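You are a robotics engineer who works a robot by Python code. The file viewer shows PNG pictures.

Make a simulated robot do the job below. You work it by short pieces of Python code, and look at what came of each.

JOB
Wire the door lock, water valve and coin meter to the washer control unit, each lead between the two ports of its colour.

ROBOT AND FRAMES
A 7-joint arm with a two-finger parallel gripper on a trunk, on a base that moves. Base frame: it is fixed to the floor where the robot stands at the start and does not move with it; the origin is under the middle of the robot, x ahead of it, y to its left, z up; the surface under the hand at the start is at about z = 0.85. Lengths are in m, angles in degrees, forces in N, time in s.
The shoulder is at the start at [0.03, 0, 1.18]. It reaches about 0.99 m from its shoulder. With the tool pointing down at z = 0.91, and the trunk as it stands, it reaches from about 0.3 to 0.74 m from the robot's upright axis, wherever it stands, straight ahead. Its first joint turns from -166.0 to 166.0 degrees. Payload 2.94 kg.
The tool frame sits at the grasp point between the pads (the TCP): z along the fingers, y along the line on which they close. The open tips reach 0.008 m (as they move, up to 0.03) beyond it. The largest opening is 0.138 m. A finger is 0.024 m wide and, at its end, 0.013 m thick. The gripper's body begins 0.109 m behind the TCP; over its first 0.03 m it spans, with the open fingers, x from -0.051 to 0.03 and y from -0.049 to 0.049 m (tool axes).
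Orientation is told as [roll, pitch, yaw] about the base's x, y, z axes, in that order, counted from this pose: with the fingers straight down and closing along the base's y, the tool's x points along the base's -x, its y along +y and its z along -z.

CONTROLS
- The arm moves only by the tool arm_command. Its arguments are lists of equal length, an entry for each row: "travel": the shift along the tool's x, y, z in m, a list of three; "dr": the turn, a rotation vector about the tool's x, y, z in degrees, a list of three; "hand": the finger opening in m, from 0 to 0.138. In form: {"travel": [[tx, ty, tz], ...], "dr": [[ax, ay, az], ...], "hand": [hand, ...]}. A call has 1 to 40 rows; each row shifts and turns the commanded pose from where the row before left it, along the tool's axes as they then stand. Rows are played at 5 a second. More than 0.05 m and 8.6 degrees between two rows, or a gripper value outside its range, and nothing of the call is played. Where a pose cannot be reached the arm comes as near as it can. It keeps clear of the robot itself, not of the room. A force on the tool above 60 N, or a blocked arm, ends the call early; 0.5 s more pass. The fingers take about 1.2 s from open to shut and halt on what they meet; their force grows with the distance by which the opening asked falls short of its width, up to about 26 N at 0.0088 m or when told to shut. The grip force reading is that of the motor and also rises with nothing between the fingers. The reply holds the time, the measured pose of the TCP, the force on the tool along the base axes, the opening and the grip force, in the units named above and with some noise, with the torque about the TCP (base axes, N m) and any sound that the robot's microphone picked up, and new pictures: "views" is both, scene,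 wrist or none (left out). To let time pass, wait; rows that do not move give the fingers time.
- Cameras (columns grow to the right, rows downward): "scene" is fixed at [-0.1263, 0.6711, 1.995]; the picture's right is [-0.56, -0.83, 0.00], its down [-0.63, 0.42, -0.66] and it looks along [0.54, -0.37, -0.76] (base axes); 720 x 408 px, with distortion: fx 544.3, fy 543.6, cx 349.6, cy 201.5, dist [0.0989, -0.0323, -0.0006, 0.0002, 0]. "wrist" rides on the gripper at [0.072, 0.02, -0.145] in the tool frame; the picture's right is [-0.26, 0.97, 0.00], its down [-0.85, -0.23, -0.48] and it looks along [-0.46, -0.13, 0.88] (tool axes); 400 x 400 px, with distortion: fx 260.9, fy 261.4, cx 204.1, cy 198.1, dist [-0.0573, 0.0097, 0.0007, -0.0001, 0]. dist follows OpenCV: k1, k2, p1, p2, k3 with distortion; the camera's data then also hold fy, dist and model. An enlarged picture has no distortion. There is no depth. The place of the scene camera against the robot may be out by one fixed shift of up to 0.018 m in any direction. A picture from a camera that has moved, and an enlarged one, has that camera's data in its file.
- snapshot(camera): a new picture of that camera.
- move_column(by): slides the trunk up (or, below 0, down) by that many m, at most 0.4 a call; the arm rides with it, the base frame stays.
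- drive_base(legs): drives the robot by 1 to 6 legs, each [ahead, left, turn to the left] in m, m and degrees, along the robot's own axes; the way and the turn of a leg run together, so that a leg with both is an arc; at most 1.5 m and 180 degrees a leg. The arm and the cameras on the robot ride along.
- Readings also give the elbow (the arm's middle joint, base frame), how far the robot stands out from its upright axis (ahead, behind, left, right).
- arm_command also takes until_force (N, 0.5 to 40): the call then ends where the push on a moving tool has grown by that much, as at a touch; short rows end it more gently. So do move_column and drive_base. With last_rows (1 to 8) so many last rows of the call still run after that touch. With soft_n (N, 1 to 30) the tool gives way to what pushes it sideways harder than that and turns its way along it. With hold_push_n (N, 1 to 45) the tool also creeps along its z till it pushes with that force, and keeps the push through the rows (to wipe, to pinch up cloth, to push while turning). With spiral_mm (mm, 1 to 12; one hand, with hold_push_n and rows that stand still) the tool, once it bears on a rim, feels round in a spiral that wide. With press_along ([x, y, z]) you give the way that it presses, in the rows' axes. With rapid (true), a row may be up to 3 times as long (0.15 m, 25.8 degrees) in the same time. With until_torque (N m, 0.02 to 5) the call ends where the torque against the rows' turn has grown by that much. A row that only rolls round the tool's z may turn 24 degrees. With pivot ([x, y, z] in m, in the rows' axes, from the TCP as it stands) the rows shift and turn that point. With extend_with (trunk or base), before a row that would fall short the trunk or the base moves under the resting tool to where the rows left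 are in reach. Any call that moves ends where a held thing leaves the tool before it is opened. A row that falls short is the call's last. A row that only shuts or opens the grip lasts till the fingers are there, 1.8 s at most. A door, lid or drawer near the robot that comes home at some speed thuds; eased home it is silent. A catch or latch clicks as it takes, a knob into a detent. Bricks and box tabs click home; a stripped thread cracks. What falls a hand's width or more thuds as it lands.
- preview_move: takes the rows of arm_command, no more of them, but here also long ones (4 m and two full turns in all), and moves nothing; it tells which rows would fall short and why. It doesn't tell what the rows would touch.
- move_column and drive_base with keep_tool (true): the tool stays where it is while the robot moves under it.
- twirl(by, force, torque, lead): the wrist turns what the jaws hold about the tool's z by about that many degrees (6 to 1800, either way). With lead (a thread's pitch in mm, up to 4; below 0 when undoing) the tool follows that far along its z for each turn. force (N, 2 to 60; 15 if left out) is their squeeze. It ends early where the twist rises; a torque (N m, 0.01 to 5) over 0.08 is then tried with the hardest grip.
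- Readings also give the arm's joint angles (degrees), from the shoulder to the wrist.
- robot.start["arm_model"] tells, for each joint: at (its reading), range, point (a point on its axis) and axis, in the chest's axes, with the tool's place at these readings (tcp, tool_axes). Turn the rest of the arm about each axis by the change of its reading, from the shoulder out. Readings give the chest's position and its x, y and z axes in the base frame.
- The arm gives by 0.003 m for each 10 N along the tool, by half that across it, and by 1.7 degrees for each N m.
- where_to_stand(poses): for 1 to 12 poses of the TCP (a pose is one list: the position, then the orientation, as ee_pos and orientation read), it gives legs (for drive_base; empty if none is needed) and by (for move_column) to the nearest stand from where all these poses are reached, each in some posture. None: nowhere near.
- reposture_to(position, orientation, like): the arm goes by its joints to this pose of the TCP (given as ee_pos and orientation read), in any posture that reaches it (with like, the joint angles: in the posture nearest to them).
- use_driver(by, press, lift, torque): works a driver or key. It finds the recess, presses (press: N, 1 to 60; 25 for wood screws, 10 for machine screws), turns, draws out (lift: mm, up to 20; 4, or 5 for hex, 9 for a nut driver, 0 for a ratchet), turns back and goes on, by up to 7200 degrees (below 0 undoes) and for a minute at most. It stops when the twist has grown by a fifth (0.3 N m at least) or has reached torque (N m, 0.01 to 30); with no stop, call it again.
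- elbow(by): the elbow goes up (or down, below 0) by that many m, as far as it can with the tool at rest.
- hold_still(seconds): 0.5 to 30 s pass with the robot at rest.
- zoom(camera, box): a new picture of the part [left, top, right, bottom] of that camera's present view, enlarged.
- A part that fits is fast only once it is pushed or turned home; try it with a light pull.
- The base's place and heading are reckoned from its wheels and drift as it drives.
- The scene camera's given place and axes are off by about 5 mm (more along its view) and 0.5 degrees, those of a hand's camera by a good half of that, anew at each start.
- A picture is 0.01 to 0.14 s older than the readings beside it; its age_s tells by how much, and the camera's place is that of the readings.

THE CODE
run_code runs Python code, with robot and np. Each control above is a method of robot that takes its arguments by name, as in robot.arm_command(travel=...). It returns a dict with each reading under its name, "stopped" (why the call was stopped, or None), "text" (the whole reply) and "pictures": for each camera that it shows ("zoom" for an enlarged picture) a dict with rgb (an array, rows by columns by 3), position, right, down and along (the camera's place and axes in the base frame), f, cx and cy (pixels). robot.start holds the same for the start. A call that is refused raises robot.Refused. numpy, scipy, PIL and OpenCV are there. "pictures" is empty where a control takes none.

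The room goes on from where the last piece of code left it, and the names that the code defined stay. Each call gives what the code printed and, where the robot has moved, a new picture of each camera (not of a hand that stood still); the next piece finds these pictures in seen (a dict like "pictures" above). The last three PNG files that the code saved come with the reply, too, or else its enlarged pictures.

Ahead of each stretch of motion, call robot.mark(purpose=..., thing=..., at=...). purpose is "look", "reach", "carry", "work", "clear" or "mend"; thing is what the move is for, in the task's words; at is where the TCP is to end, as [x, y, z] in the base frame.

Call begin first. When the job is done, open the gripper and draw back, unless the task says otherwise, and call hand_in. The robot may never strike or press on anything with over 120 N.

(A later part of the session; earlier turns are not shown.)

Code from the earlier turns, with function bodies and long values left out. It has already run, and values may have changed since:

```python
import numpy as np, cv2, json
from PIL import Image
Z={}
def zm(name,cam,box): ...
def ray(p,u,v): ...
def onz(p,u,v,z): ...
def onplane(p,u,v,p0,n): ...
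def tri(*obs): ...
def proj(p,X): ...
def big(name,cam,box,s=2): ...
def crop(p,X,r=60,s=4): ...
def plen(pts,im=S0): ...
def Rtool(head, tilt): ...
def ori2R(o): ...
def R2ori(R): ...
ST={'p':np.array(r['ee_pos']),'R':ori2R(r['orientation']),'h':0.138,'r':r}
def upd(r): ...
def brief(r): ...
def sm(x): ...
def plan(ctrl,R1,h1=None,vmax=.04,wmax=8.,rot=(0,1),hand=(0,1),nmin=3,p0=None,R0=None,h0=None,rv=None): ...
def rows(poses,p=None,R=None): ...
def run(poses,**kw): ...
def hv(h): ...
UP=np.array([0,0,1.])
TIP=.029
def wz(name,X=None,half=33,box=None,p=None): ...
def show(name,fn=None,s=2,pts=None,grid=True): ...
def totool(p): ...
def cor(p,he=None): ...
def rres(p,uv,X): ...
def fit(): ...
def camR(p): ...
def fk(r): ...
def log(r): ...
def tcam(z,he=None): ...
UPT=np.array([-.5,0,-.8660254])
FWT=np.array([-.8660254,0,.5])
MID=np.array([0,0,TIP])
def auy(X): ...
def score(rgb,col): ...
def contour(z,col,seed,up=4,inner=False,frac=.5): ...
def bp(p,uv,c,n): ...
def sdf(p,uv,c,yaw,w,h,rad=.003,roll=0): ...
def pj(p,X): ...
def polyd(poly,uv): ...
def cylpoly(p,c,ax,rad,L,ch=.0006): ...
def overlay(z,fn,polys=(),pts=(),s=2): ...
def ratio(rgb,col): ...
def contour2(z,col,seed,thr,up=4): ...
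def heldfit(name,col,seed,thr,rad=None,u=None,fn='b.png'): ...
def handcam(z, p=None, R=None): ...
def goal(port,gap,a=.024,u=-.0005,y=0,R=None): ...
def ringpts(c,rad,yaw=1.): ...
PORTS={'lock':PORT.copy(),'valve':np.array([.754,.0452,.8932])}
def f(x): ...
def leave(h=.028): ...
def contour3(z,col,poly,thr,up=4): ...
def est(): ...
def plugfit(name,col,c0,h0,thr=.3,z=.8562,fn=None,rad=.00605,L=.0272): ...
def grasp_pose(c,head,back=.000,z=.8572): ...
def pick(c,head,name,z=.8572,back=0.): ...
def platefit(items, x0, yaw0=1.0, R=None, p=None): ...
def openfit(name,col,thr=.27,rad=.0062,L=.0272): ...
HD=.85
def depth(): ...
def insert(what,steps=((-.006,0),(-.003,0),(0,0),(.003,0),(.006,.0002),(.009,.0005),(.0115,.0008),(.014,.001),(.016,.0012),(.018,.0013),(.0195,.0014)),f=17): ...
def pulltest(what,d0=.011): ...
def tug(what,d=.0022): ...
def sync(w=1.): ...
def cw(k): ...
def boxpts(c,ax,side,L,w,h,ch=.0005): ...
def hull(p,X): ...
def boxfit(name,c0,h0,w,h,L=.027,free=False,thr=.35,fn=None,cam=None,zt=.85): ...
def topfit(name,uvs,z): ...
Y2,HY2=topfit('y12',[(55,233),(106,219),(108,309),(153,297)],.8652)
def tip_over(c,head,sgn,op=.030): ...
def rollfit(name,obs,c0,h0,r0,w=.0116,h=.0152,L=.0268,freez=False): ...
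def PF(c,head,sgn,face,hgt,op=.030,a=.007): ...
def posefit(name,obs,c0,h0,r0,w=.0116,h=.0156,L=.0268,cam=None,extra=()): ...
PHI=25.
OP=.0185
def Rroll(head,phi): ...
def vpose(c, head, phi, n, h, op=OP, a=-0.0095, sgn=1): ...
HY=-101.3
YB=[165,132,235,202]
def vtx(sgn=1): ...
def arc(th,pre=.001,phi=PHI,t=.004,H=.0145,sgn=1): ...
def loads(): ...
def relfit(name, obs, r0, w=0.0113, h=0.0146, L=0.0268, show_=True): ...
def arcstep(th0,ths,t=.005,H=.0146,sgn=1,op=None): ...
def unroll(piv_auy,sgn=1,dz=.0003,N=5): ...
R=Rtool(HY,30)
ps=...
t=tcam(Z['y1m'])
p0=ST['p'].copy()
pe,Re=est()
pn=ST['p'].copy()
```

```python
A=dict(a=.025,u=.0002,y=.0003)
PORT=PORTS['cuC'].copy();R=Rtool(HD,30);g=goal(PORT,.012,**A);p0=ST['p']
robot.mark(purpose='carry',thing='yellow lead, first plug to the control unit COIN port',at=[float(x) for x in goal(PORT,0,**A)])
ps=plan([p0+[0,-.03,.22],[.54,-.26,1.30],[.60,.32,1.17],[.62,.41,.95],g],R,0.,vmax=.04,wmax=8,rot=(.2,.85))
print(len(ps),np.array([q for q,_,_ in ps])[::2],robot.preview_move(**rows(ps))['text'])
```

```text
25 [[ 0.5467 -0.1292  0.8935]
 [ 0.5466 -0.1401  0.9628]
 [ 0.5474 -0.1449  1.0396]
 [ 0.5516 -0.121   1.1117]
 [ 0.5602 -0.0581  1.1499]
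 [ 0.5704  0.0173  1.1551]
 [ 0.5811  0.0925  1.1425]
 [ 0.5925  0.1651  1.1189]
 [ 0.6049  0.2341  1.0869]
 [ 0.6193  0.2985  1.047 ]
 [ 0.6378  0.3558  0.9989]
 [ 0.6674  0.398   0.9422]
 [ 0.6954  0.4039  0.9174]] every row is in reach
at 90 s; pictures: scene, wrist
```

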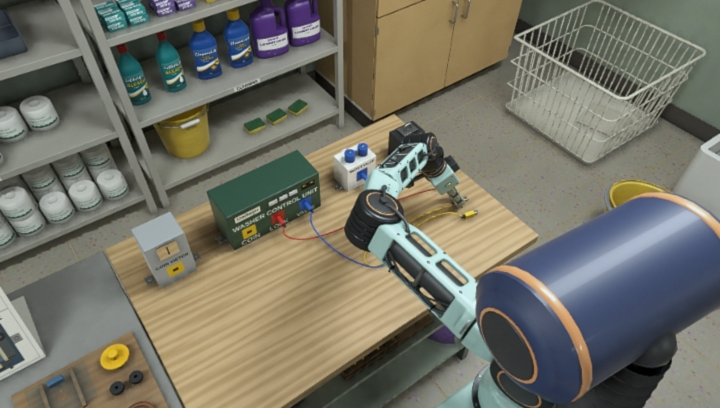

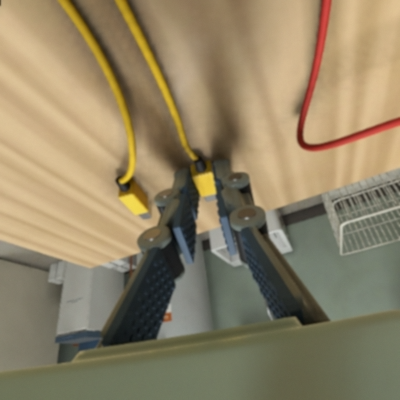

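```python
ps=plan([p0+[0,-.06,.22],[.53,-.42,1.30],[.60,.32,1.18],[.62,.41,.95],g],R,0.,vmax=.042,wmax=8,rot=(.2,.85))
print(len(ps),robot.preview_move(**rows(ps))['text'])
r=run(ps);sync()
YH=[172,150,242,220]
wz('y1p',box=YH);wz('cW2',box=[125,110,295,280]);wz('cuL3',box=[84,186,158,260])
show('y1p');show(handcam(Z['cW2']),'cW2.png',pts=[PORT])
a=big('s_mid','scene',[300,150,500,290]);Image.fromarray(a['rgb']).save('b.png')
```

```text
25 every row is in reach
{'t': 95.2, 'stopped': None, 'ee_pos': [0.6972, 0.4027, 0.9179], 'orientation': [0.4, -30.0, 0.4], 'force': [0.5, 0.5, -0.4], 'ft_torque': [0.01, -0.02, 0.0], 'gripper_width': 0.0152, 'finger_force': 25.6, 'joint angles': [-44.1, 57.0, -39.3, 87.4, 57.4, 22.7, -22.6]}
["joints allow a turn about the tool's z of: [200.0, -240.0]"]
err mm [ 1.831  -1.2226  0.5227] deg [ 0.3464  0.0038 -0.25  ]
cmd [0.6954 0.4039 0.9174] ee [0.6972 0.4027 0.9179] cam [0.698  0.4034 0.9189] fk [0.6961 0.4042 0.9183] ori ee [  0.4 -30.    0.4] cam [  0.3479 -29.95     0.4679]
at 95 s; pictures: scene, wrist, y1p.png, cW2.png, b.png
```

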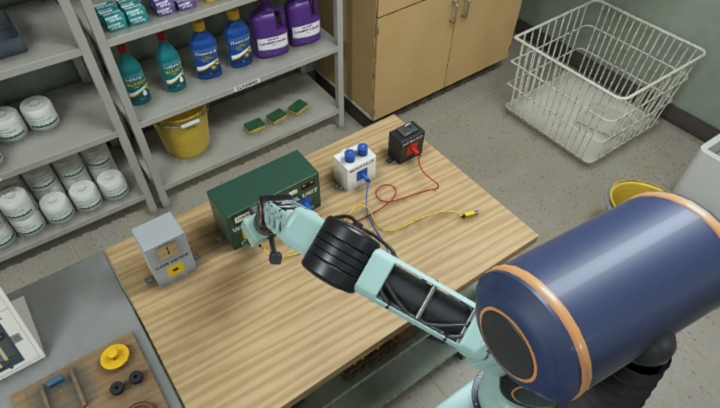

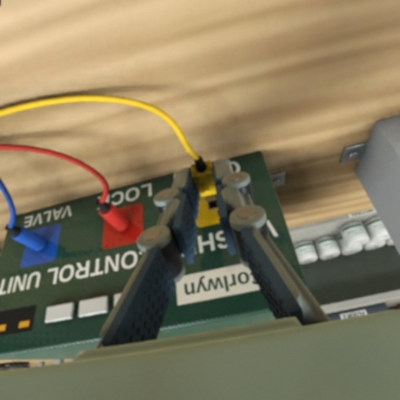

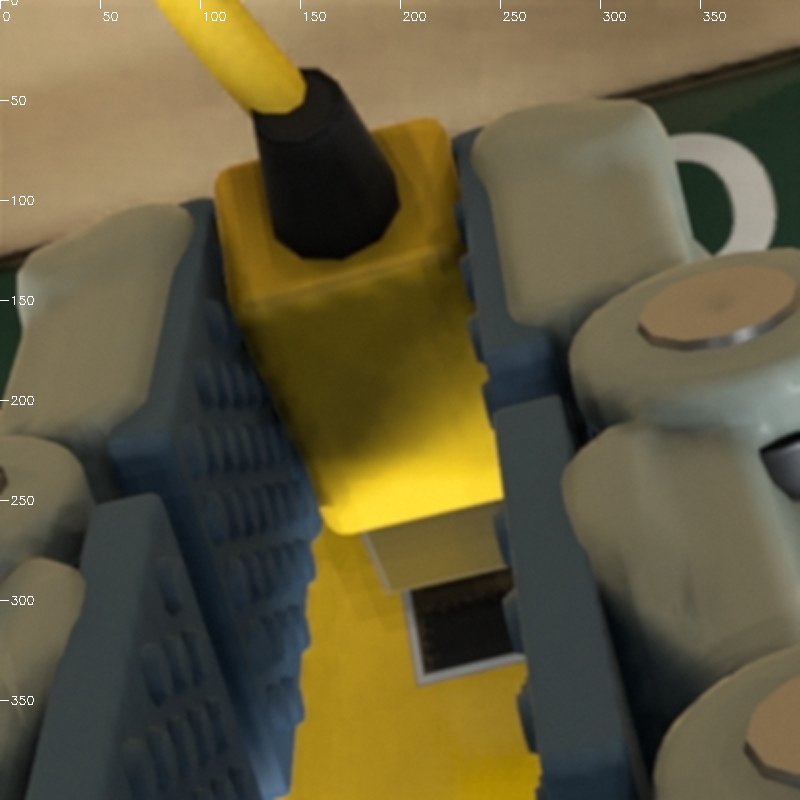

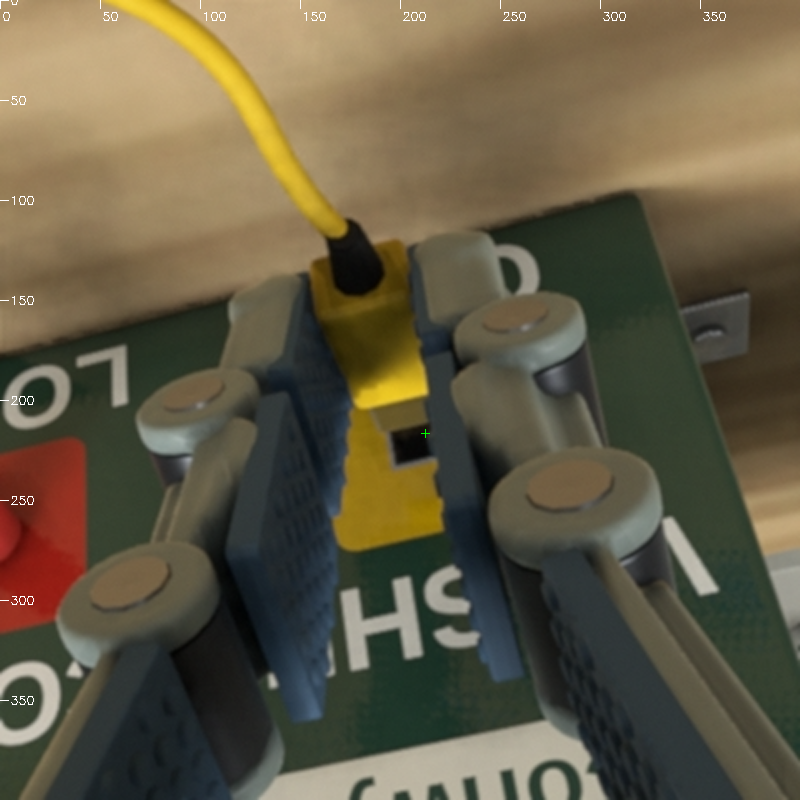

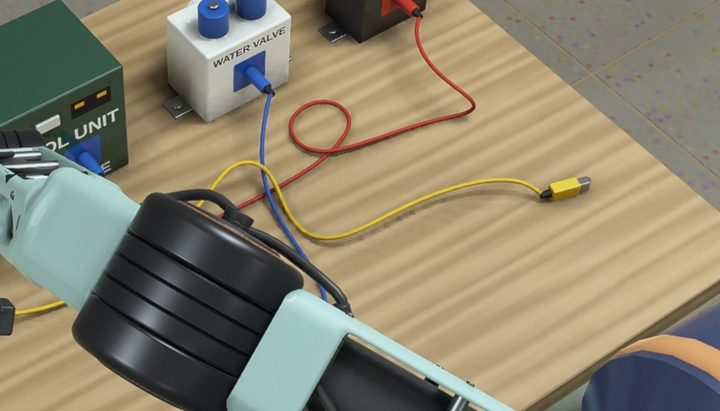

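```python
L3,=platefit([('cuL3','red')],[PORTS['cuL']],yaw0=.85)
Pn=L3+hv(90.85)*.08465;print(Pn,PORT)
q=handcam(Z['y1p']);n_=hv(HD)
print('rim corner',(onplane(q,208,344,Pn,n_)-Pn)*1e3,'inner',(onplane(q,212,338,Pn,n_)-Pn)*1e3,'rim top far',(onplane(q,261,330,Pn,n_)-Pn)*1e3,'left low',(onplane(q,201,298,Pn,n_)-Pn)*1e3)
# slot size from the earlier clear view
qq=handcam(Z['cuC'],p=np.array([.6995,.3190,.9206]),R=ori2R([-.12,-30.25,1.36]));show('cuC')
t=tcam(Z['y1p'])
for u in(.005,.0058,.0066):print(u,'body',[auy(onplane(t,*uv,MID+u*UPT,UPT)).round(1) for uv in((117,159),(230,127),(164,270))],'metal',[auy(onplane(t,*uv,MID+(u-.002)*UPT,UPT)).round(1) for uv in((180,267),(192,297),(252,283))])
x=relfit('y1p',[((-1,-1,-1),(117,159)),((-1,-1,1),(230,127)),((-1,1,1),(221,57)),((-1,1,-1),(106,87)),((1,-1,-1),(164,270))],90,w=.0113,h=.0148)
```

```text
plate [0.7486 0.32   0.8931 0.5289] 0.03 std 2.445 fixed yaw [0.7483 0.3202 0.8933]
[0.7471 0.4048 0.8933] [0.7469 0.405  0.8925]
rim corner [ 0.1023 -6.8946  5.3621] inner [ 0.0915 -6.1683  4.5384] rim top far [-0.0163  1.0987  5.1441] left low [ 0.1009 -6.7976 -2.5609]
0.005 body [array([-11.8,  -6.8,   5. ]), array([-12.5,   7.3,   5. ]), array([14.3, -7.5,  5. ])] metal [array([17.6, -5.8,  3. ]), array([25.9, -6. ,  3. ]), array([25.9,  2.7,  3. ])]
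0.0058 body [array([-12.9,  -6.6,   5.8]), array([-13.6,   7.4,   5.8]), array([13. , -7.3,  5.8])] metal [array([16.3, -5.6,  3.8]), array([24.6, -5.8,  3.8]), array([24.6,  2.8,  3.8])]
0.0066 body [array([-13.9,  -6.4,   6.6]), array([-14.6,   7.4,   6.6]), array([11.8, -7.1,  6.6])] metal [array([15.1, -5.4,  4.6]), array([23.3, -5.6,  4.6]), array([23.3,  3. ,  4.6])]
y1p a,y,u [ 1.2116  0.0372 -0.5871] rel roll 90.55041742440652 yaw,pitch [-0.9887  0.1943] res [-1.5 -2.   2.9  1.  -1.9  1.4 -0.5  0.   0.9 -0.4]
   (-1, -1, -1) [-12.1  -6.9   4.9]
   (-1, -1, 1) [-11.9   7.5   4.7]
   (-1, 1, 1) [-11.8   7.4  -6.2]
   (-1, 1, -1) [-12.1  -7.   -6. ]
at 95 s; pictures: cuC.png
```

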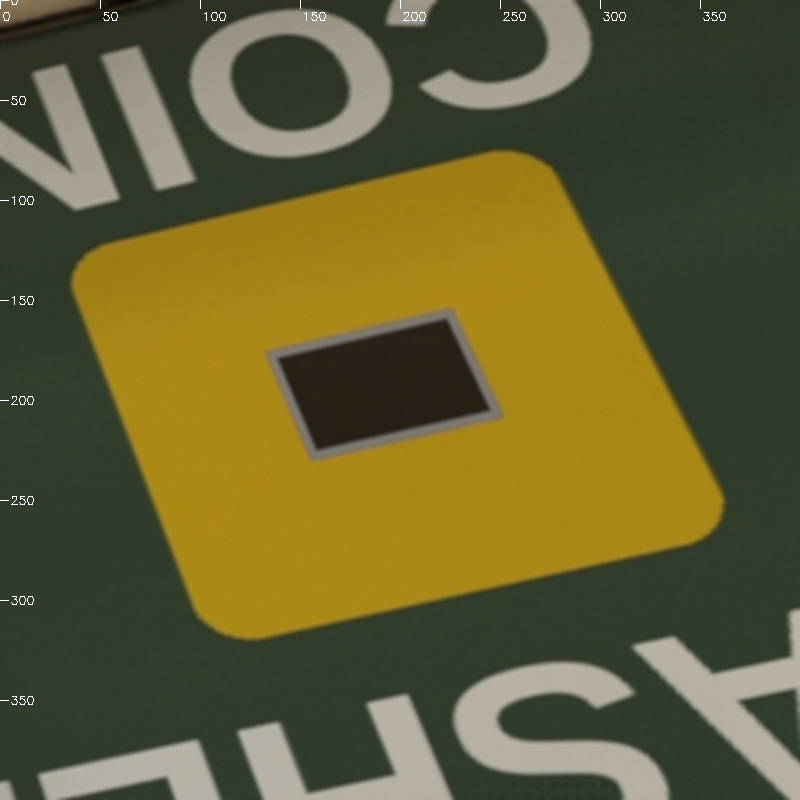

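```python
PORT=Pn+hv(90.85)*.0003+UP*.0002;A=dict(a=.0252,u=-.0001,y=.0002);R=Rtool(HD,30)
r=insert('yellow plug into the control unit COIN port',((-.007,0),(-.004,0),(-.0015,0),(.001,0),(.0035,0),(.006,0)),f=6)
wz('i5',box=[130,120,280,270]);show('i5')
```

```text
{'t': 96.7, 'stopped': "stopped in row 5: the force on the tool changed by as much as was asked; the commanded pose now lies on the row's line, as far along as the tool got", 'ee_pos': [0.7039, 0.402, 0.9188], 'orientation': [-0.4, -29.9, 0.8], 'force': [-1.7, 0.2, -0.1], 'ft_torque': [-0.03, 0.08, -0.04], 'gripper_width': 0.0152, 'finger_force': 25.9, 'joint angles': [-44.3, 58.3, -40.4, 85.6, 56.3, 23.7, -20.9]}
["joints allow a turn about the tool's z of: [200.0, -240.0]", "stopped in row 5: the force on the tool changed by as much as was asked; the commanded pose now lies on the row's line, as far along as the tool got"]
err mm [-9.4955 -2.4155  0.0847] deg [-0.348   0.095  -0.2497]
cmd [0.7039 0.402  0.9188] ee [0.7039 0.402  0.9188] cam [0.7042 0.4013 0.9188] fk [0.7026 0.4035 0.9178] ori ee [ -0.4 -29.9   0.8] cam [ -0.4053 -30.042    0.7924]
mid rel. first touch mm [-3.833  -2.2633 -0.2635]
at 97 s; pictures: scene, wrist, i5.png
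```

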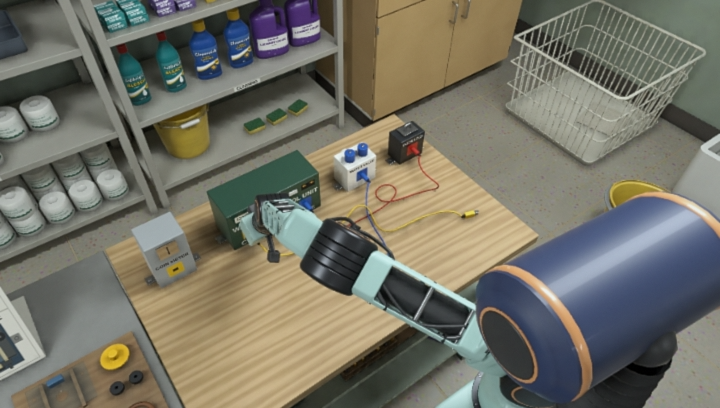

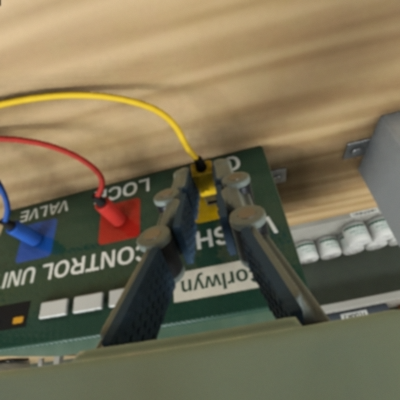

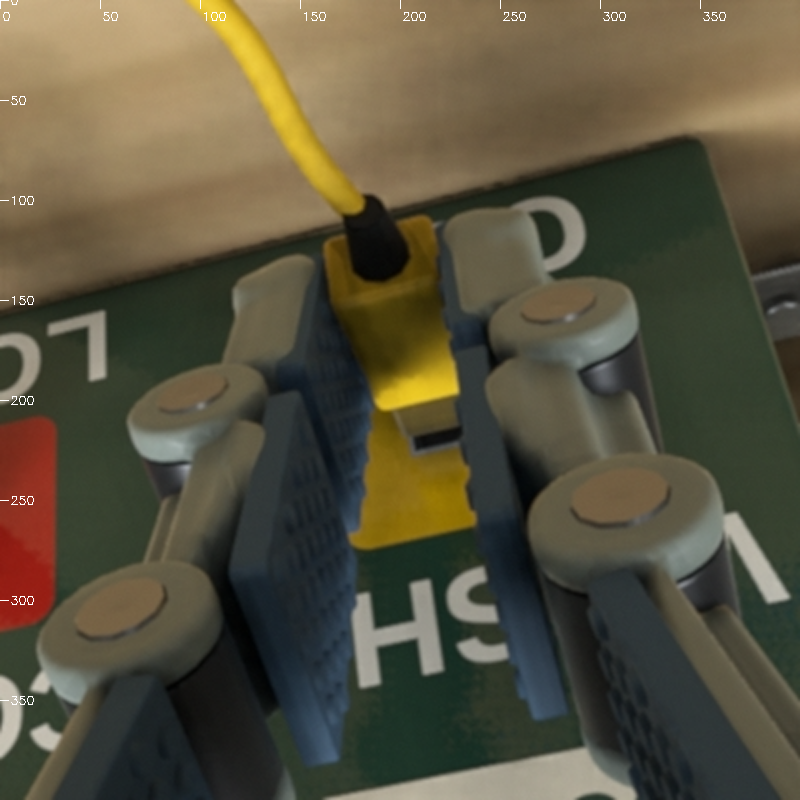

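```python
sync();wz('y1q',box=YH);wz('cuL4',box=[80,180,154,254]);show('y1q')
L4,=platefit([('cuL4','red')],[PORTS['cuL']],yaw0=.85);Pn=L4+hv(90.85)*.08465;print(Pn,PORT)
print('port in hand',auy(ST['R'].T@(Pn-ST['p'])))
```

```text
cmd [0.7039 0.402  0.9188] ee [0.7039 0.402  0.9188] cam [0.7042 0.4013 0.9188] fk [0.7026 0.4035 0.9178] ori ee [ -0.4 -29.9   0.8] cam [ -0.4053 -30.042    0.7924]
plate [0.7482 0.3191 0.893  0.6105] -0.01 std 2.606 fixed yaw [0.748  0.3192 0.8931]
[0.7467 0.4039 0.8931] [0.7471 0.4051 0.8935]
port in hand [28.6573  1.2959 -0.21  ]
at 97 s; pictures: y1q.png
```

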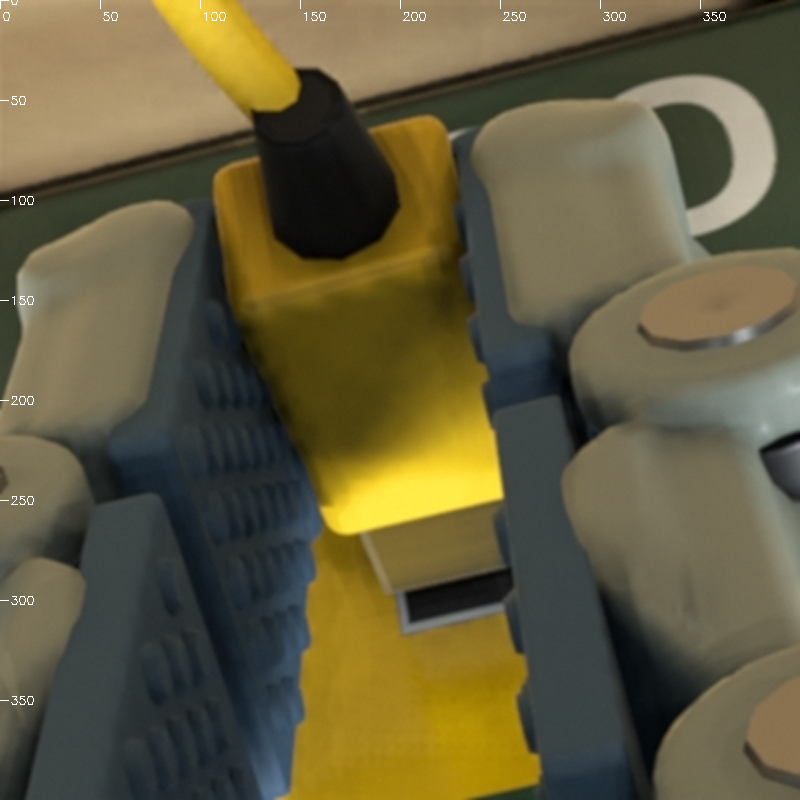

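```python
t=tcam(Z['y1q']);pl=MID+.02866*FWT
print('rim',auy(onplane(t,200.5,317,pl,FWT)),'inner',auy(onplane(t,204,311.5,pl,FWT)))
PORT=Pn+hv(90.85)*.0002;A=dict(a=.028,u=-.0001,y=.0001)
R=Rtool(HD,30)
r=run([(goal(PORT,.003,**A)+hv(90.85)*.0003,R,0.),(goal(PORT,.0025,**A)+hv(90.85)*.0003,R,0.)]);sync()
wz('y1q',box=YH);wz('cuL4',box=[80,180,154,254]);show('y1q')
L4,=platefit([('cuL4','red')],[PORTS['cuL']],yaw0=.85);Pn=L4+hv(90.85)*.08465
print('port in hand',auy(ST['R'].T@(Pn-ST['p'])))
```

```text
rim [28.66   -5.6532  4.847 ] inner [28.66  -5.033  4.093]
{'t': 97.4, 'stopped': None, 'ee_pos': [0.7031, 0.4043, 0.9179], 'orientation': [0.1, -30.3, 1.0], 'force': [-0.6, 0.1, -0.8], 'ft_torque': [0.0, -0.03, 0.0], 'gripper_width': 0.0152, 'finger_force': 26.1, 'joint angles': [-43.7, 57.6, -39.1, 86.3, 56.9, 22.6, -22.5]}
["joints allow a turn about the tool's z of: [200.0, -240.0]"]
err mm [ 1.3971  0.6973 -0.4198] deg [ 0.0913 -0.2986  0.2002]
cmd [0.7017 0.4036 0.9183] ee [0.7031 0.4043 0.9179] cam [0.7022 0.4033 0.9166] fk [0.7014 0.4052 0.9173] ori ee [  0.1 -30.3   1. ] cam [  0.0725 -30.274    1.1492]
plate [0.748  0.3195 0.8926 0.6493] 0.03 std 2.484 fixed yaw [0.7478 0.3196 0.8927]
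port in hand [29.6508 -0.9756  0.3173]
at 97 s; pictures: scene, wrist, y1q.png
```

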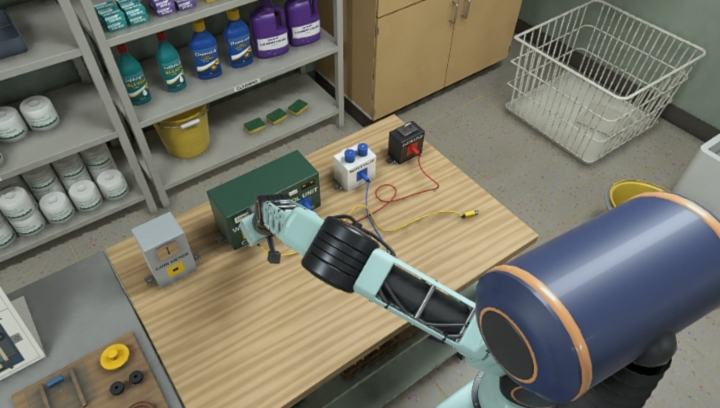

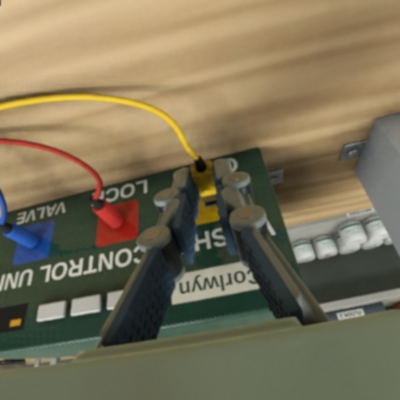

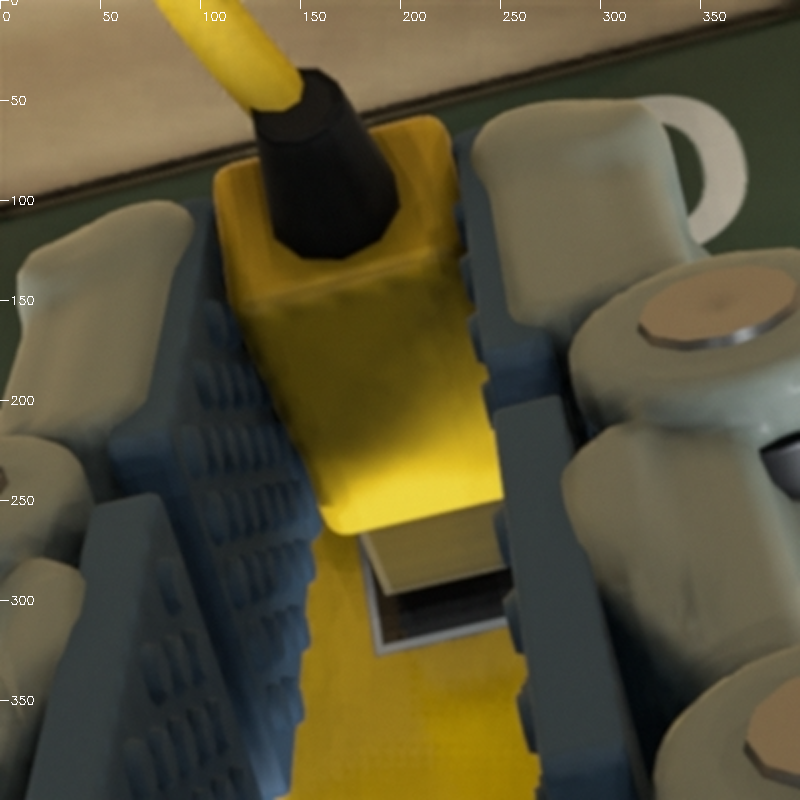

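```python
t=tcam(Z['y1q']);pl=MID+.02965*FWT;print('rim',auy(onplane(t,189,328.5,pl,FWT)))
PORT=Pn.copy();p0=ST['p'].copy();Rk=ST['R'].copy()
r=run([(p0+hv(HD)*d+hv(HD+90)*y+UP*.0002,Rk,0.) for d,y in((.001,-.0004),(.0025,-.0005),(.004,-.0005),(.006,-.0005),(.008,-.0005))],until_force=4);depth()
wz('y1q',box=YH);wz('cuL4',box=[76,176,150,250]);show('y1q')
def port_in_hand(name,col,c0,off):
    L4,=platefit([(name,col)],[c0],yaw0=.7);P=L4+hv(90.85)*off;print('port in hand',auy(ST['R'].T@(P-ST['p'])));return P
P_=port_in_hand('cuL4','red',PORTS['cuL'],.08465)
```

```text
rim [29.65   -7.6879  5.6778]
{'t': 99.0, 'stopped': "stopped in row 5: the force on the tool changed by as much as was asked; the commanded pose now lies on the row's line, as far along as the tool got", 'ee_pos': [0.7079, 0.404, 0.9193], 'orientation': [0.1, -30.4, 1.0], 'force': [-0.1, 0.6, 1.2], 'ft_torque': [0.01, -0.03, 0.0], 'gripper_width': 0.0152, 'finger_force': 25.5, 'joint angles': [-43.3, 58.1, -39.3, 85.1, 56.6, 23.1, -22.0]}
["joints allow a turn about the tool's z of: [200.0, -240.0]", "stopped in row 5: the force on the tool changed by as much as was asked; the commanded pose now lies on the row's line, as far along as the tool got"]
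err mm [-2.3529  0.1049  1.8192] deg [ 0.0139 -0.1127 -0.0677]
cmd [0.7079 0.404  0.9193] ee [0.7079 0.404  0.9193] cam [0.7075 0.403  0.9195] fk [0.7072 0.4049 0.9187] ori ee [  0.1 -30.4   1. ] cam [  0.0452 -30.3813   1.1546]
mid rel. first touch mm [3.6656 0.6106 1.3483]
plate [0.7482 0.3194 0.8937 0.5827] -0.0 std 2.744 fixed yaw [0.7481 0.3195 0.8938]
port in hand [24.2484 -0.6257 -0.705 ]
at 99 s; pictures: scene, wrist, y1q.png
```

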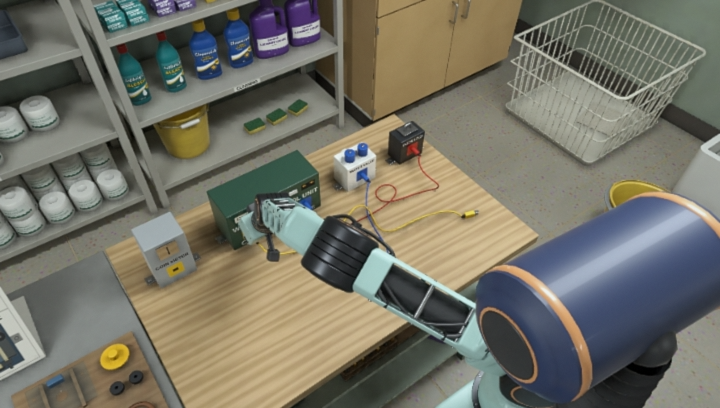

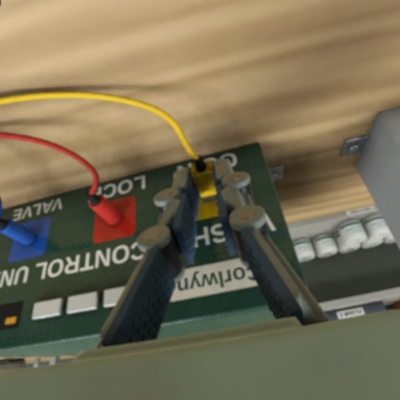

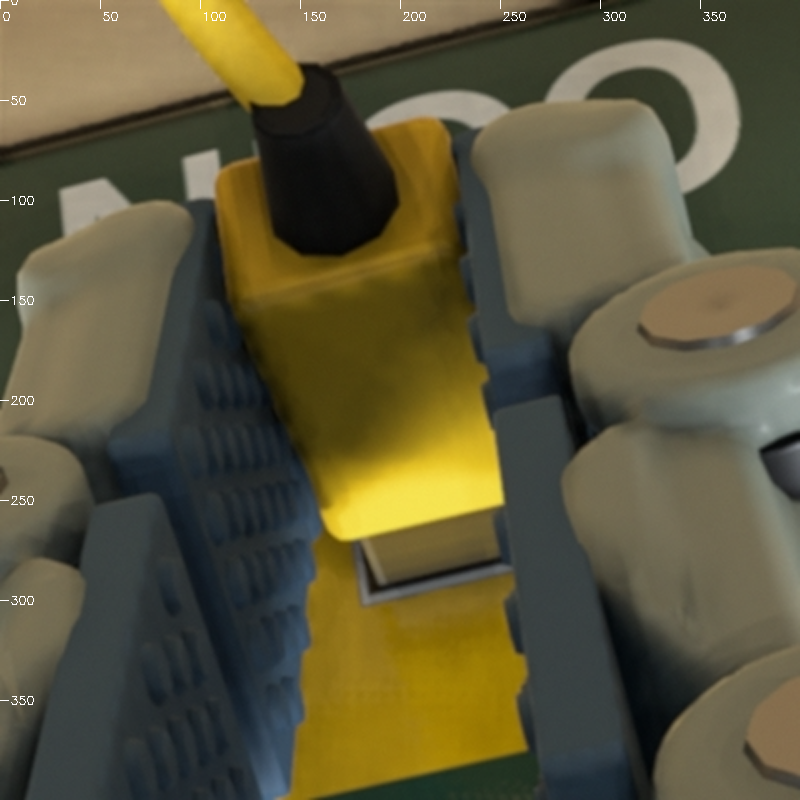

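```python
p0=ST['p'].copy();Rk=ST['R'].copy()
def press(p0,Rk,rem,dy=0,du=0,f=18):
    st=[(d,0) for d in np.arange(.002,rem-.001,.0025)]+[(rem+d,u) for d,u in((0,.0006),(.0025,.0012),(.005,.0018),(.007,.0023),(.009,.0028),(.011,.0032),(.013,.0036))]
    r=run([(p0+hv(HD)*d+hv(HD+90)*dy+UP*(u+du),Rk,0.) for d,u in st],until_force=f);depth();return r
r=press(p0,Rk,.0105,dy=-.0004,du=-.0002)
wz('y1r',box=YH);wz('cuL4',box=[66,166,144,244]);show('y1r')
P_=port_in_hand('cuL4','red',PORTS['cuL'],.08465)
```

```text
{'t': 101.5, 'stopped': "stopped in row 10: the force on the tool changed by as much as was asked; the commanded pose now lies on the row's line, as far along as the tool got", 'ee_pos': [0.7168, 0.4035, 0.9199], 'orientation': [0.2, -29.4, 1.0], 'force': [-2.9, -0.5, 3.4], 'ft_torque': [-0.06, -0.01, 0.0], 'gripper_width': 0.0152, 'finger_force': 26.1, 'joint angles': [-42.4, 59.5, -40.0, 81.9, 55.3, 25.8, -20.1]}
["joints allow a turn about the tool's z of: [200.0, -240.0]", 'heard: snap', "stopped in row 10: the force on the tool changed by as much as was asked; the commanded pose now lies on the row's line, as far along as the tool got"]
err mm [-14.6033  -0.4487  -2.8   ] deg [0.0692 1.0014 0.0498]
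cmd [0.7168 0.4035 0.9199] ee [0.7168 0.4035 0.9199] cam [0.7178 0.4029 0.9195] fk [0.7165 0.4054 0.9192] ori ee [  0.2 -29.4   1. ] cam [  0.2628 -29.6697   1.0666]
mid rel. first touch mm [12.7943  0.6022  1.5164]
plate [0.748  0.3192 0.8938 0.6954] -0.12 std 3.492 fixed yaw [0.748  0.3192 0.8938]
port in hand [15.679  -0.3368 -0.6437]
at 102 s; pictures: scene, wrist, y1r.png
```

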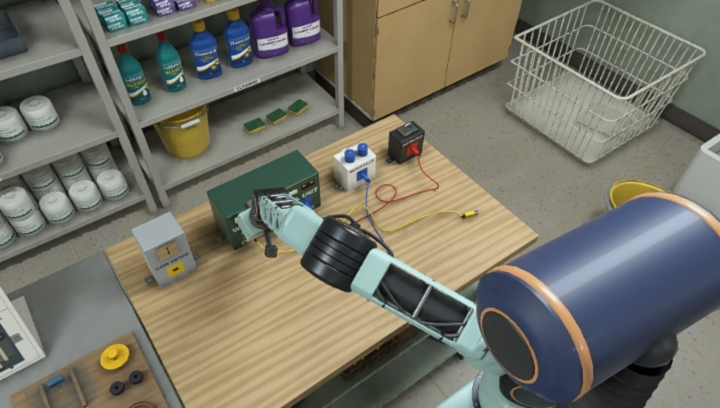

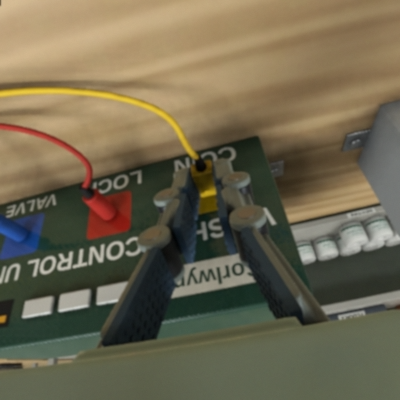

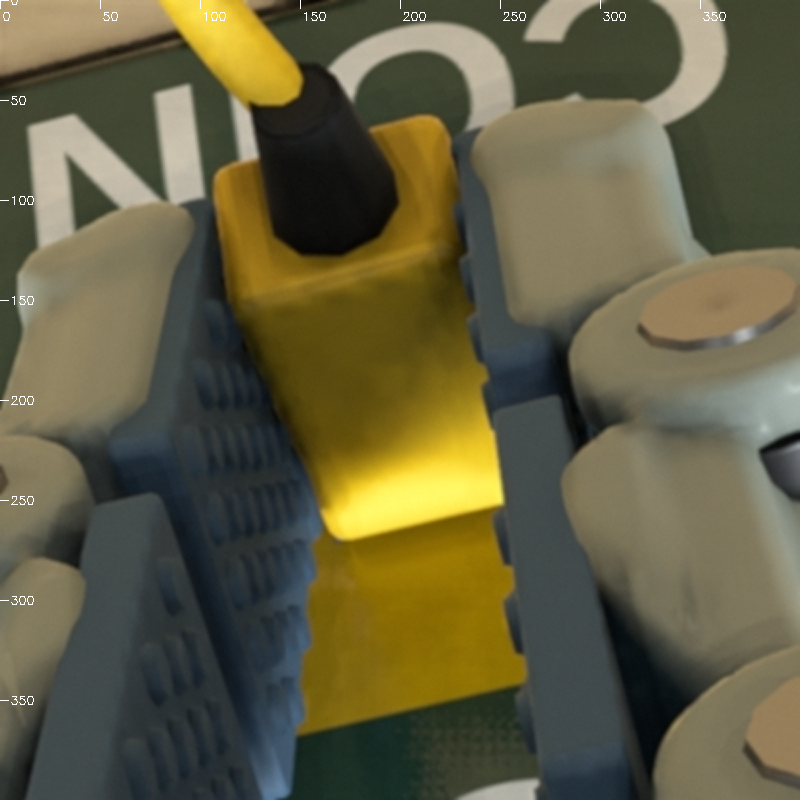

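```python
r=tug('the yellow plug in the control unit',d=.0028)
P_=None;wz('cuL4',box=[66,166,144,244]);P_=port_in_hand('cuL4','red',PORTS['cuL'],.08465)
a=big('yp5','scene',[448,198,486,226]);Image.fromarray(a['rgb']).save('a.png');print(a['f'],a['cx'],a['cy'])
a=big('s_y','scene',[380,180,490,245]);Image.fromarray(a['rgb']).save('b.png')
```

```text
{'t': 102.5, 'stopped': None, 'ee_pos': [0.7166, 0.4036, 0.9197], 'orientation': [0.0, -29.9, 1.3], 'force': [-0.2, -0.1, 0.4], 'ft_torque': [0.04, 0.02, 0.04], 'gripper_width': 0.0152, 'finger_force': 25.9, 'joint angles': [-42.6, 59.4, -39.9, 82.4, 55.3, 25.1, -20.3]}
['mean force: [0.59, 0.16, 0.23]', "joints allow a turn about the tool's z of: [200.0, -240.0]"]
err mm [ 2.5997  0.1415 -0.2   ] deg [-0.1637 -0.5034  0.2011]
cmd [0.714  0.4035 0.9199] ee [0.7166 0.4036 0.9197] cam [0.7172 0.4034 0.9195] fk [0.7156 0.4048 0.9184] ori ee [  0.  -29.9   1.3] cam [  0.0339 -29.9772   1.2671]
mid rel. first touch mm [12.3856  0.5622  1.2886]
plate [0.7446 0.3194 0.8938 0.8785] 0.08 std 3.432 fixed yaw [0.7448 0.3193 0.8937]
port in hand [15.3357 -0.1626 -0.82  ]
8018.8 -1360.5 50.8
at 102 s; pictures: scene, wrist, a.png, b.png
```

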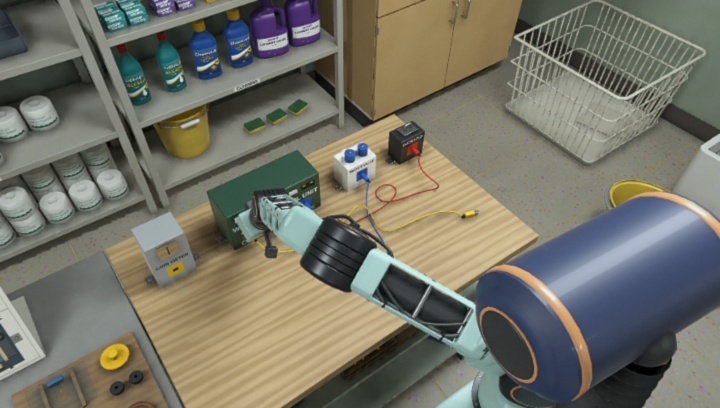

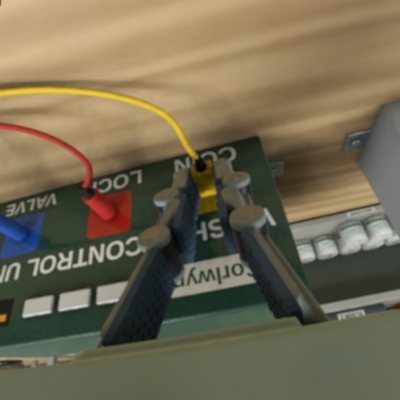

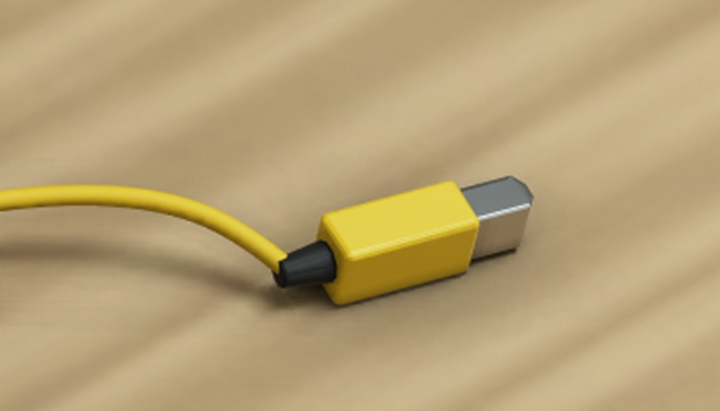

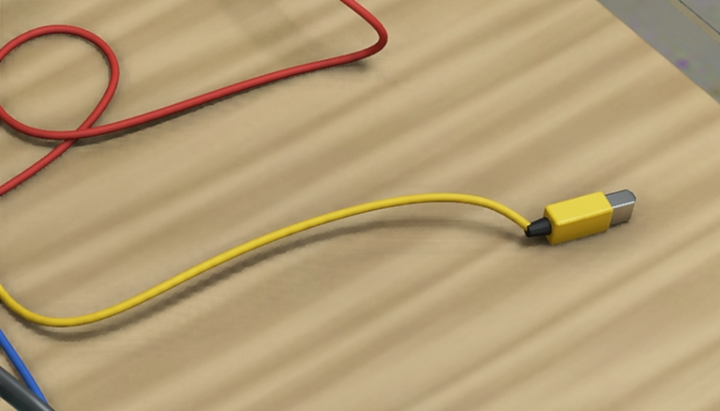

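```python
r=tug('the yellow plug in the control unit',d=.0025)
wz('cuL4',box=[66,166,144,244]);P_=port_in_hand('cuL4','red',PORTS['cuL'],.08465)
def stop(p,uvs):
    T=np.array([onz(p,*uv,.866) for uv in uvs]);ax=(T[1]+T[2]-T[0]-T[3])/2;return T.mean(0),np.degrees(np.arctan2(ax[1],ax[0]))
c_old,h_old=stop(Z['yp'],[(340,267),(470,225),(497,264),(371,310)]);c_new,h_new=stop(Z['yp5'],[(321,215),(452,181),(479,220),(351,262)])
print(c_new-c_old,h_new-h_old)
Y=Y2+(c_new-c_old);HY=-102.+(h_new-h_old);print(Y,HY)
```

```text
{'t': 103.3, 'stopped': None, 'ee_pos': [0.7164, 0.4036, 0.9196], 'orientation': [0.0, -30.1, 1.1], 'force': [5.4, 1.6, -0.8], 'ft_torque': [-0.02, -0.04, 0.01], 'gripper_width': 0.0152, 'finger_force': 25.8, 'joint angles': [-42.7, 59.2, -39.7, 82.8, 55.4, 24.6, -20.5]}
['mean force: [4.4, 0.64, -0.35]', "joints allow a turn about the tool's z of: [200.0, -240.0]"]
err mm [ 4.8994  0.1786 -0.3   ] deg [-0.1608 -0.7031  0.0008]
cmd [0.7115 0.4034 0.9199] ee [0.7164 0.4036 0.9196] cam [0.7174 0.4038 0.9187] fk [0.7147 0.4053 0.9185] ori ee [  0.  -30.1   1.1] cam [ -0.0321 -30.178    1.2731]
mid rel. first touch mm [12.1776  0.85    1.0385]
plate [0.742  0.3195 0.8939 1.0385] 0.04 std 3.425 fixed yaw [0.7423 0.3194 0.8937]
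port in hand [15.2793 -0.0697 -0.7335]
[ 0.0003 -0.0008  0.    ] -2.895397879080477
[ 0.4914 -0.1306  0.8652] -104.89539787908048
at 103 s; pictures: scene, wrist, 326_zoom.png
```

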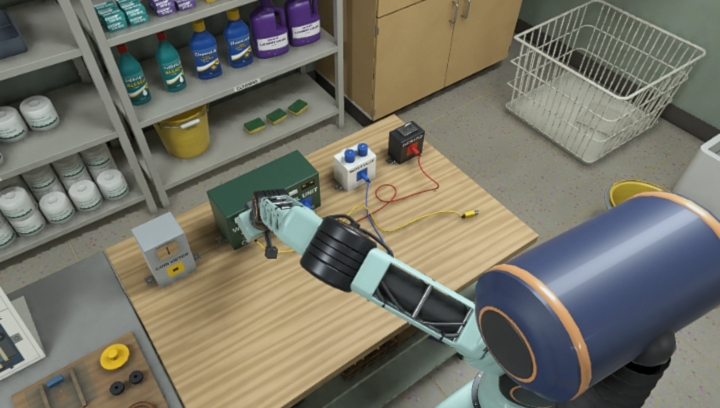

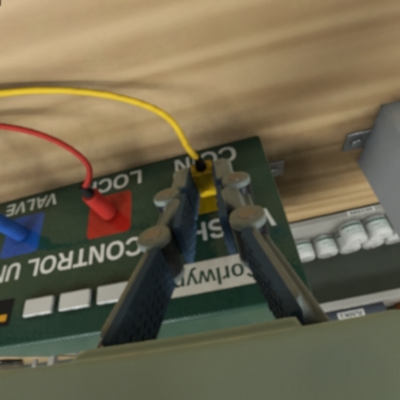

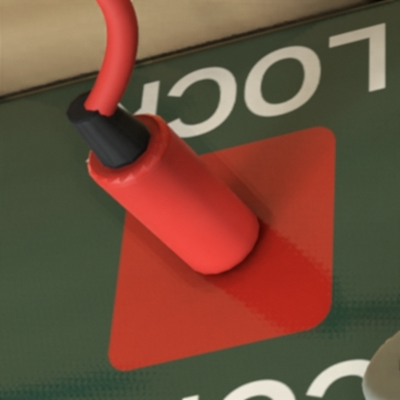

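```python
robot.mark(purpose='clear',thing='yellow plug in the control unit',at=[0.67,0.40,0.97])
r=run([(ST['p'],ST['R'],.027)]);sync()
g,R,_=vpose(Y,HY,PHI,.0015,.023,a=-.0085);p0=ST['p']
robot.mark(purpose='reach',thing='yellow lead, second plug',at=[float(x) for x in g-UP*.009])
ps=plan([p0+[-.055,0,.12],[.56,.12,1.05],g+UP*.13,g],R,OP,vmax=.044,wmax=8,rot=(.12,.9),hand=(.3,.6))
print(len(ps),[round(h,4) for _,_,h in ps],robot.preview_move(**rows(ps))['text'])
r=run(ps);sync()
wz('y2g',box=[160,125,230,195]);show(handcam(Z['y2g']),'y2g.png',pts=[vtx(1),vtx(-1)])
a=big('s_cu','scene',[235,190,325,250]);Image.fromarray(a['rgb']).save('a.png')
```

```text
{'t': 104.3, 'stopped': None, 'ee_pos': [0.7164, 0.4035, 0.9195], 'orientation': [0.0, -30.1, 1.1], 'force': [-0.5, 1.1, -0.2], 'ft_torque': [0.01, 0.02, -0.04], 'gripper_width': 0.0271, 'finger_force': 0.0, 'joint angles': [-42.6, 59.3, -39.7, 82.6, 55.4, 24.7, -20.5]}
['mean force: [0.12, -0.29, 0.1]', "joints allow a turn about the tool's z of: [200.0, -240.0]"]
err mm [ 4.8994  0.0786 -0.4   ] deg [-0.1608 -0.7031  0.0008]
cmd [0.7115 0.4034 0.9199] ee [0.7164 0.4035 0.9195] cam [0.7174 0.4037 0.9187] fk [0.7155 0.4052 0.9183] ori ee [  0.  -30.1   1.1] cam [ -0.0325 -30.1514   1.2976]
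19 [np.float64(0.027), np.float64(0.027), np.float64(0.027), np.float64(0.027), np.float64(0.027), np.float64(0.0258), np.float64(0.0245), np.float64(0.0232), np.float64(0.0219), np.float64(0.0207), np.float64(0.0194), np.float64(0.0185), np.float64(0.0185), np.float64(0.0185), np.float64(0.0185), np.float64(0.0185), np.float64(0.0185), np.float64(0.0185), np.float64(0.0185)] every row is in reach
{'t': 108.6, 'stopped': None, 'ee_pos': [0.4691, -0.1134, 0.8979], 'orientation': [28.3, -26.9, -118.9], 'force': [0.2, 0.8, 0.4], 'ft_torque': [0.0, 0.03, 0.0], 'gripper_width': 0.0186, 'finger_force': 0.0, 'joint angles': [-20.7, 62.2, -56.9, 117.8, 111.7, 15.4, -3.5]}
["joints allow a turn about the tool's z of: [230.0, -200.0]"]
err mm [-6.147  -0.1582  0.6097] deg [ 0.0405 -0.0222 -0.2925]
cmd [ 0.4752 -0.1132  0.8973] ee [ 0.4691 -0.1134  0.8979] cam [ 0.4701 -0.1125  0.8979] fk [ 0.4701 -0.1119  0.8972] ori ee [  28.3  -26.9 -118.9] cam [  28.2618  -27.0171 -118.9222]
at 109 s; pictures: scene, wrist, y2g.png, a.png
```

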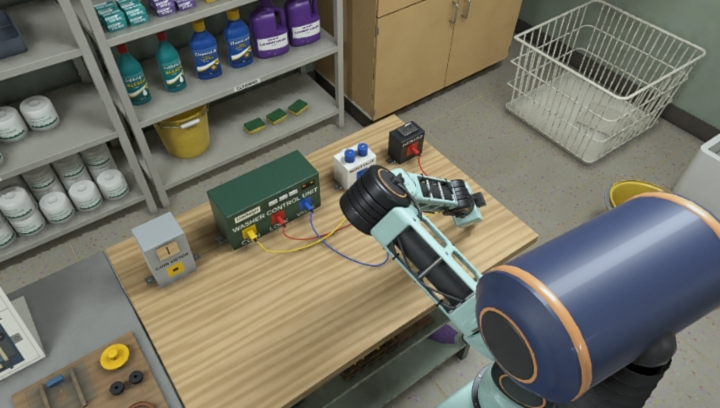

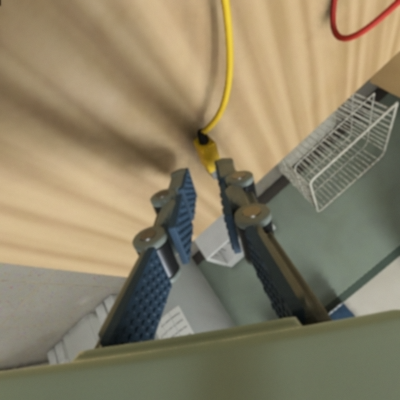

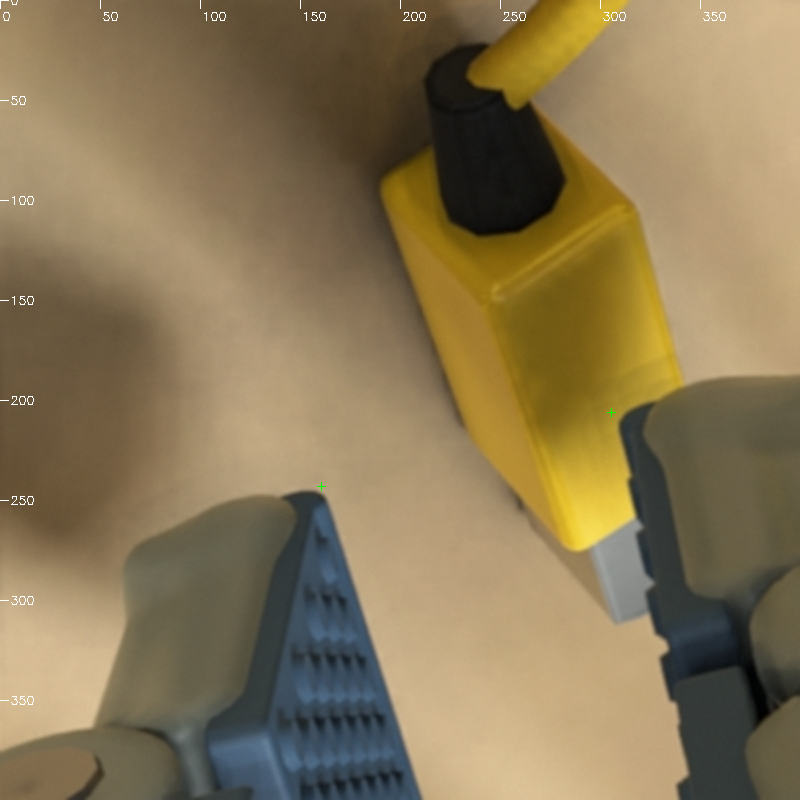

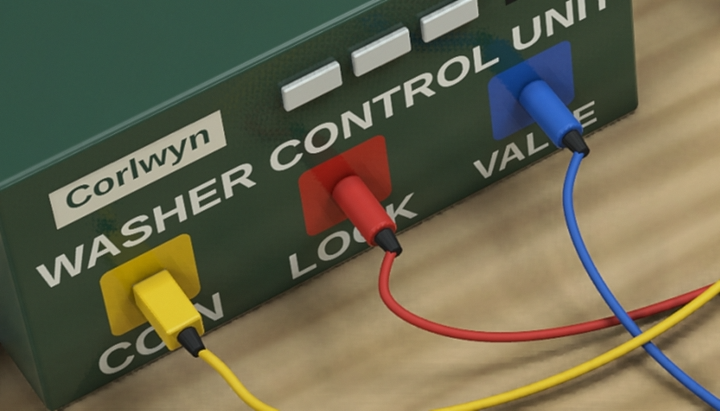

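```python
p=handcam(Z['y2g']);a_,b_,c_=[onz(p,*uv,.8655) for uv in((244,147),(319,101),(286,279))]
hm=np.degrees(np.arctan2(*(c_-a_)[1::-1]));print('head',hm,'wid',np.linalg.norm(a_-b_))
HY=hm-.9;Y=(a_+b_)/2+hv(HY)*.0134;n=hv(HY+90)
print(Y,'vertex n,a,h',(vtx(1)-Y)@n,(vtx(1)-Y)@hv(HY),vtx(1)[2]-.85)
robot.mark(purpose='work',thing='roll the second yellow plug into the fingers',at=[float(x) for x in vpose(Y,HY,PHI,.0135,.011)[0]])
ps=[vpose(Y,HY,PHI,nn,h,a=-.0085) for nn,h in((-.002,.0215),(.0005,.0195),(.0012,.0175),(.0012,.016),(.0012,.0148),(.0012,.0136),(.0012,.0125),(.0012,.0115))]
r=run(ps,until_force=2);sync()
print('vertex n,a,h',(vtx(1)-Y)@n,(vtx(1)-Y)@hv(HY),vtx(1)[2]-.85)
wz('y2h',box=YB);show('y2h')
```

```text
head -106.71122426807021 wid 0.011117216820615979
[ 0.4901 -0.1301  0.8655] vertex n,a,h -0.002934219351839221 -0.007294216944650729 0.02338801481360786
{'t': 110.5, 'stopped': "stopped in row 7: the force on the tool changed by as much as was asked; the commanded pose now lies on the row's line, as far along as the tool got", 'ee_pos': [0.476, -0.1122, 0.8894], 'orientation': [28.2, -27.0, -121.1], 'force': [0.0, 0.0, 0.1], 'ft_torque': [0.01, -0.01, 0.0], 'gripper_width': 0.0186, 'finger_force': 0.1, 'joint angles': [-18.1, 60.8, -52.5, 115.5, 107.0, 10.2, 2.0]}
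["joints allow a turn about the tool's z of: [230.0, -210.0]", "stopped in row 7: the force on the tool changed by as much as was asked; the commanded pose now lies on the row's line, as far along as the tool got"]
err mm [ 1.4809 -0.3142  3.6097] deg [0.0002 0.1041 0.178 ]
cmd [ 0.476  -0.1122  0.8894] ee [ 0.476  -0.1122  0.8894] cam [ 0.4757 -0.1112  0.8873] fk [ 0.4758 -0.1123  0.8887] ori ee [  28.2  -27.  -121.1] cam [  28.2215  -27.0775 -121.0541]
vertex n,a,h 0.002487577437416514 -0.008910672043742796 0.014165058642413908
at 110 s; pictures: scene, wrist, y2h.png
```

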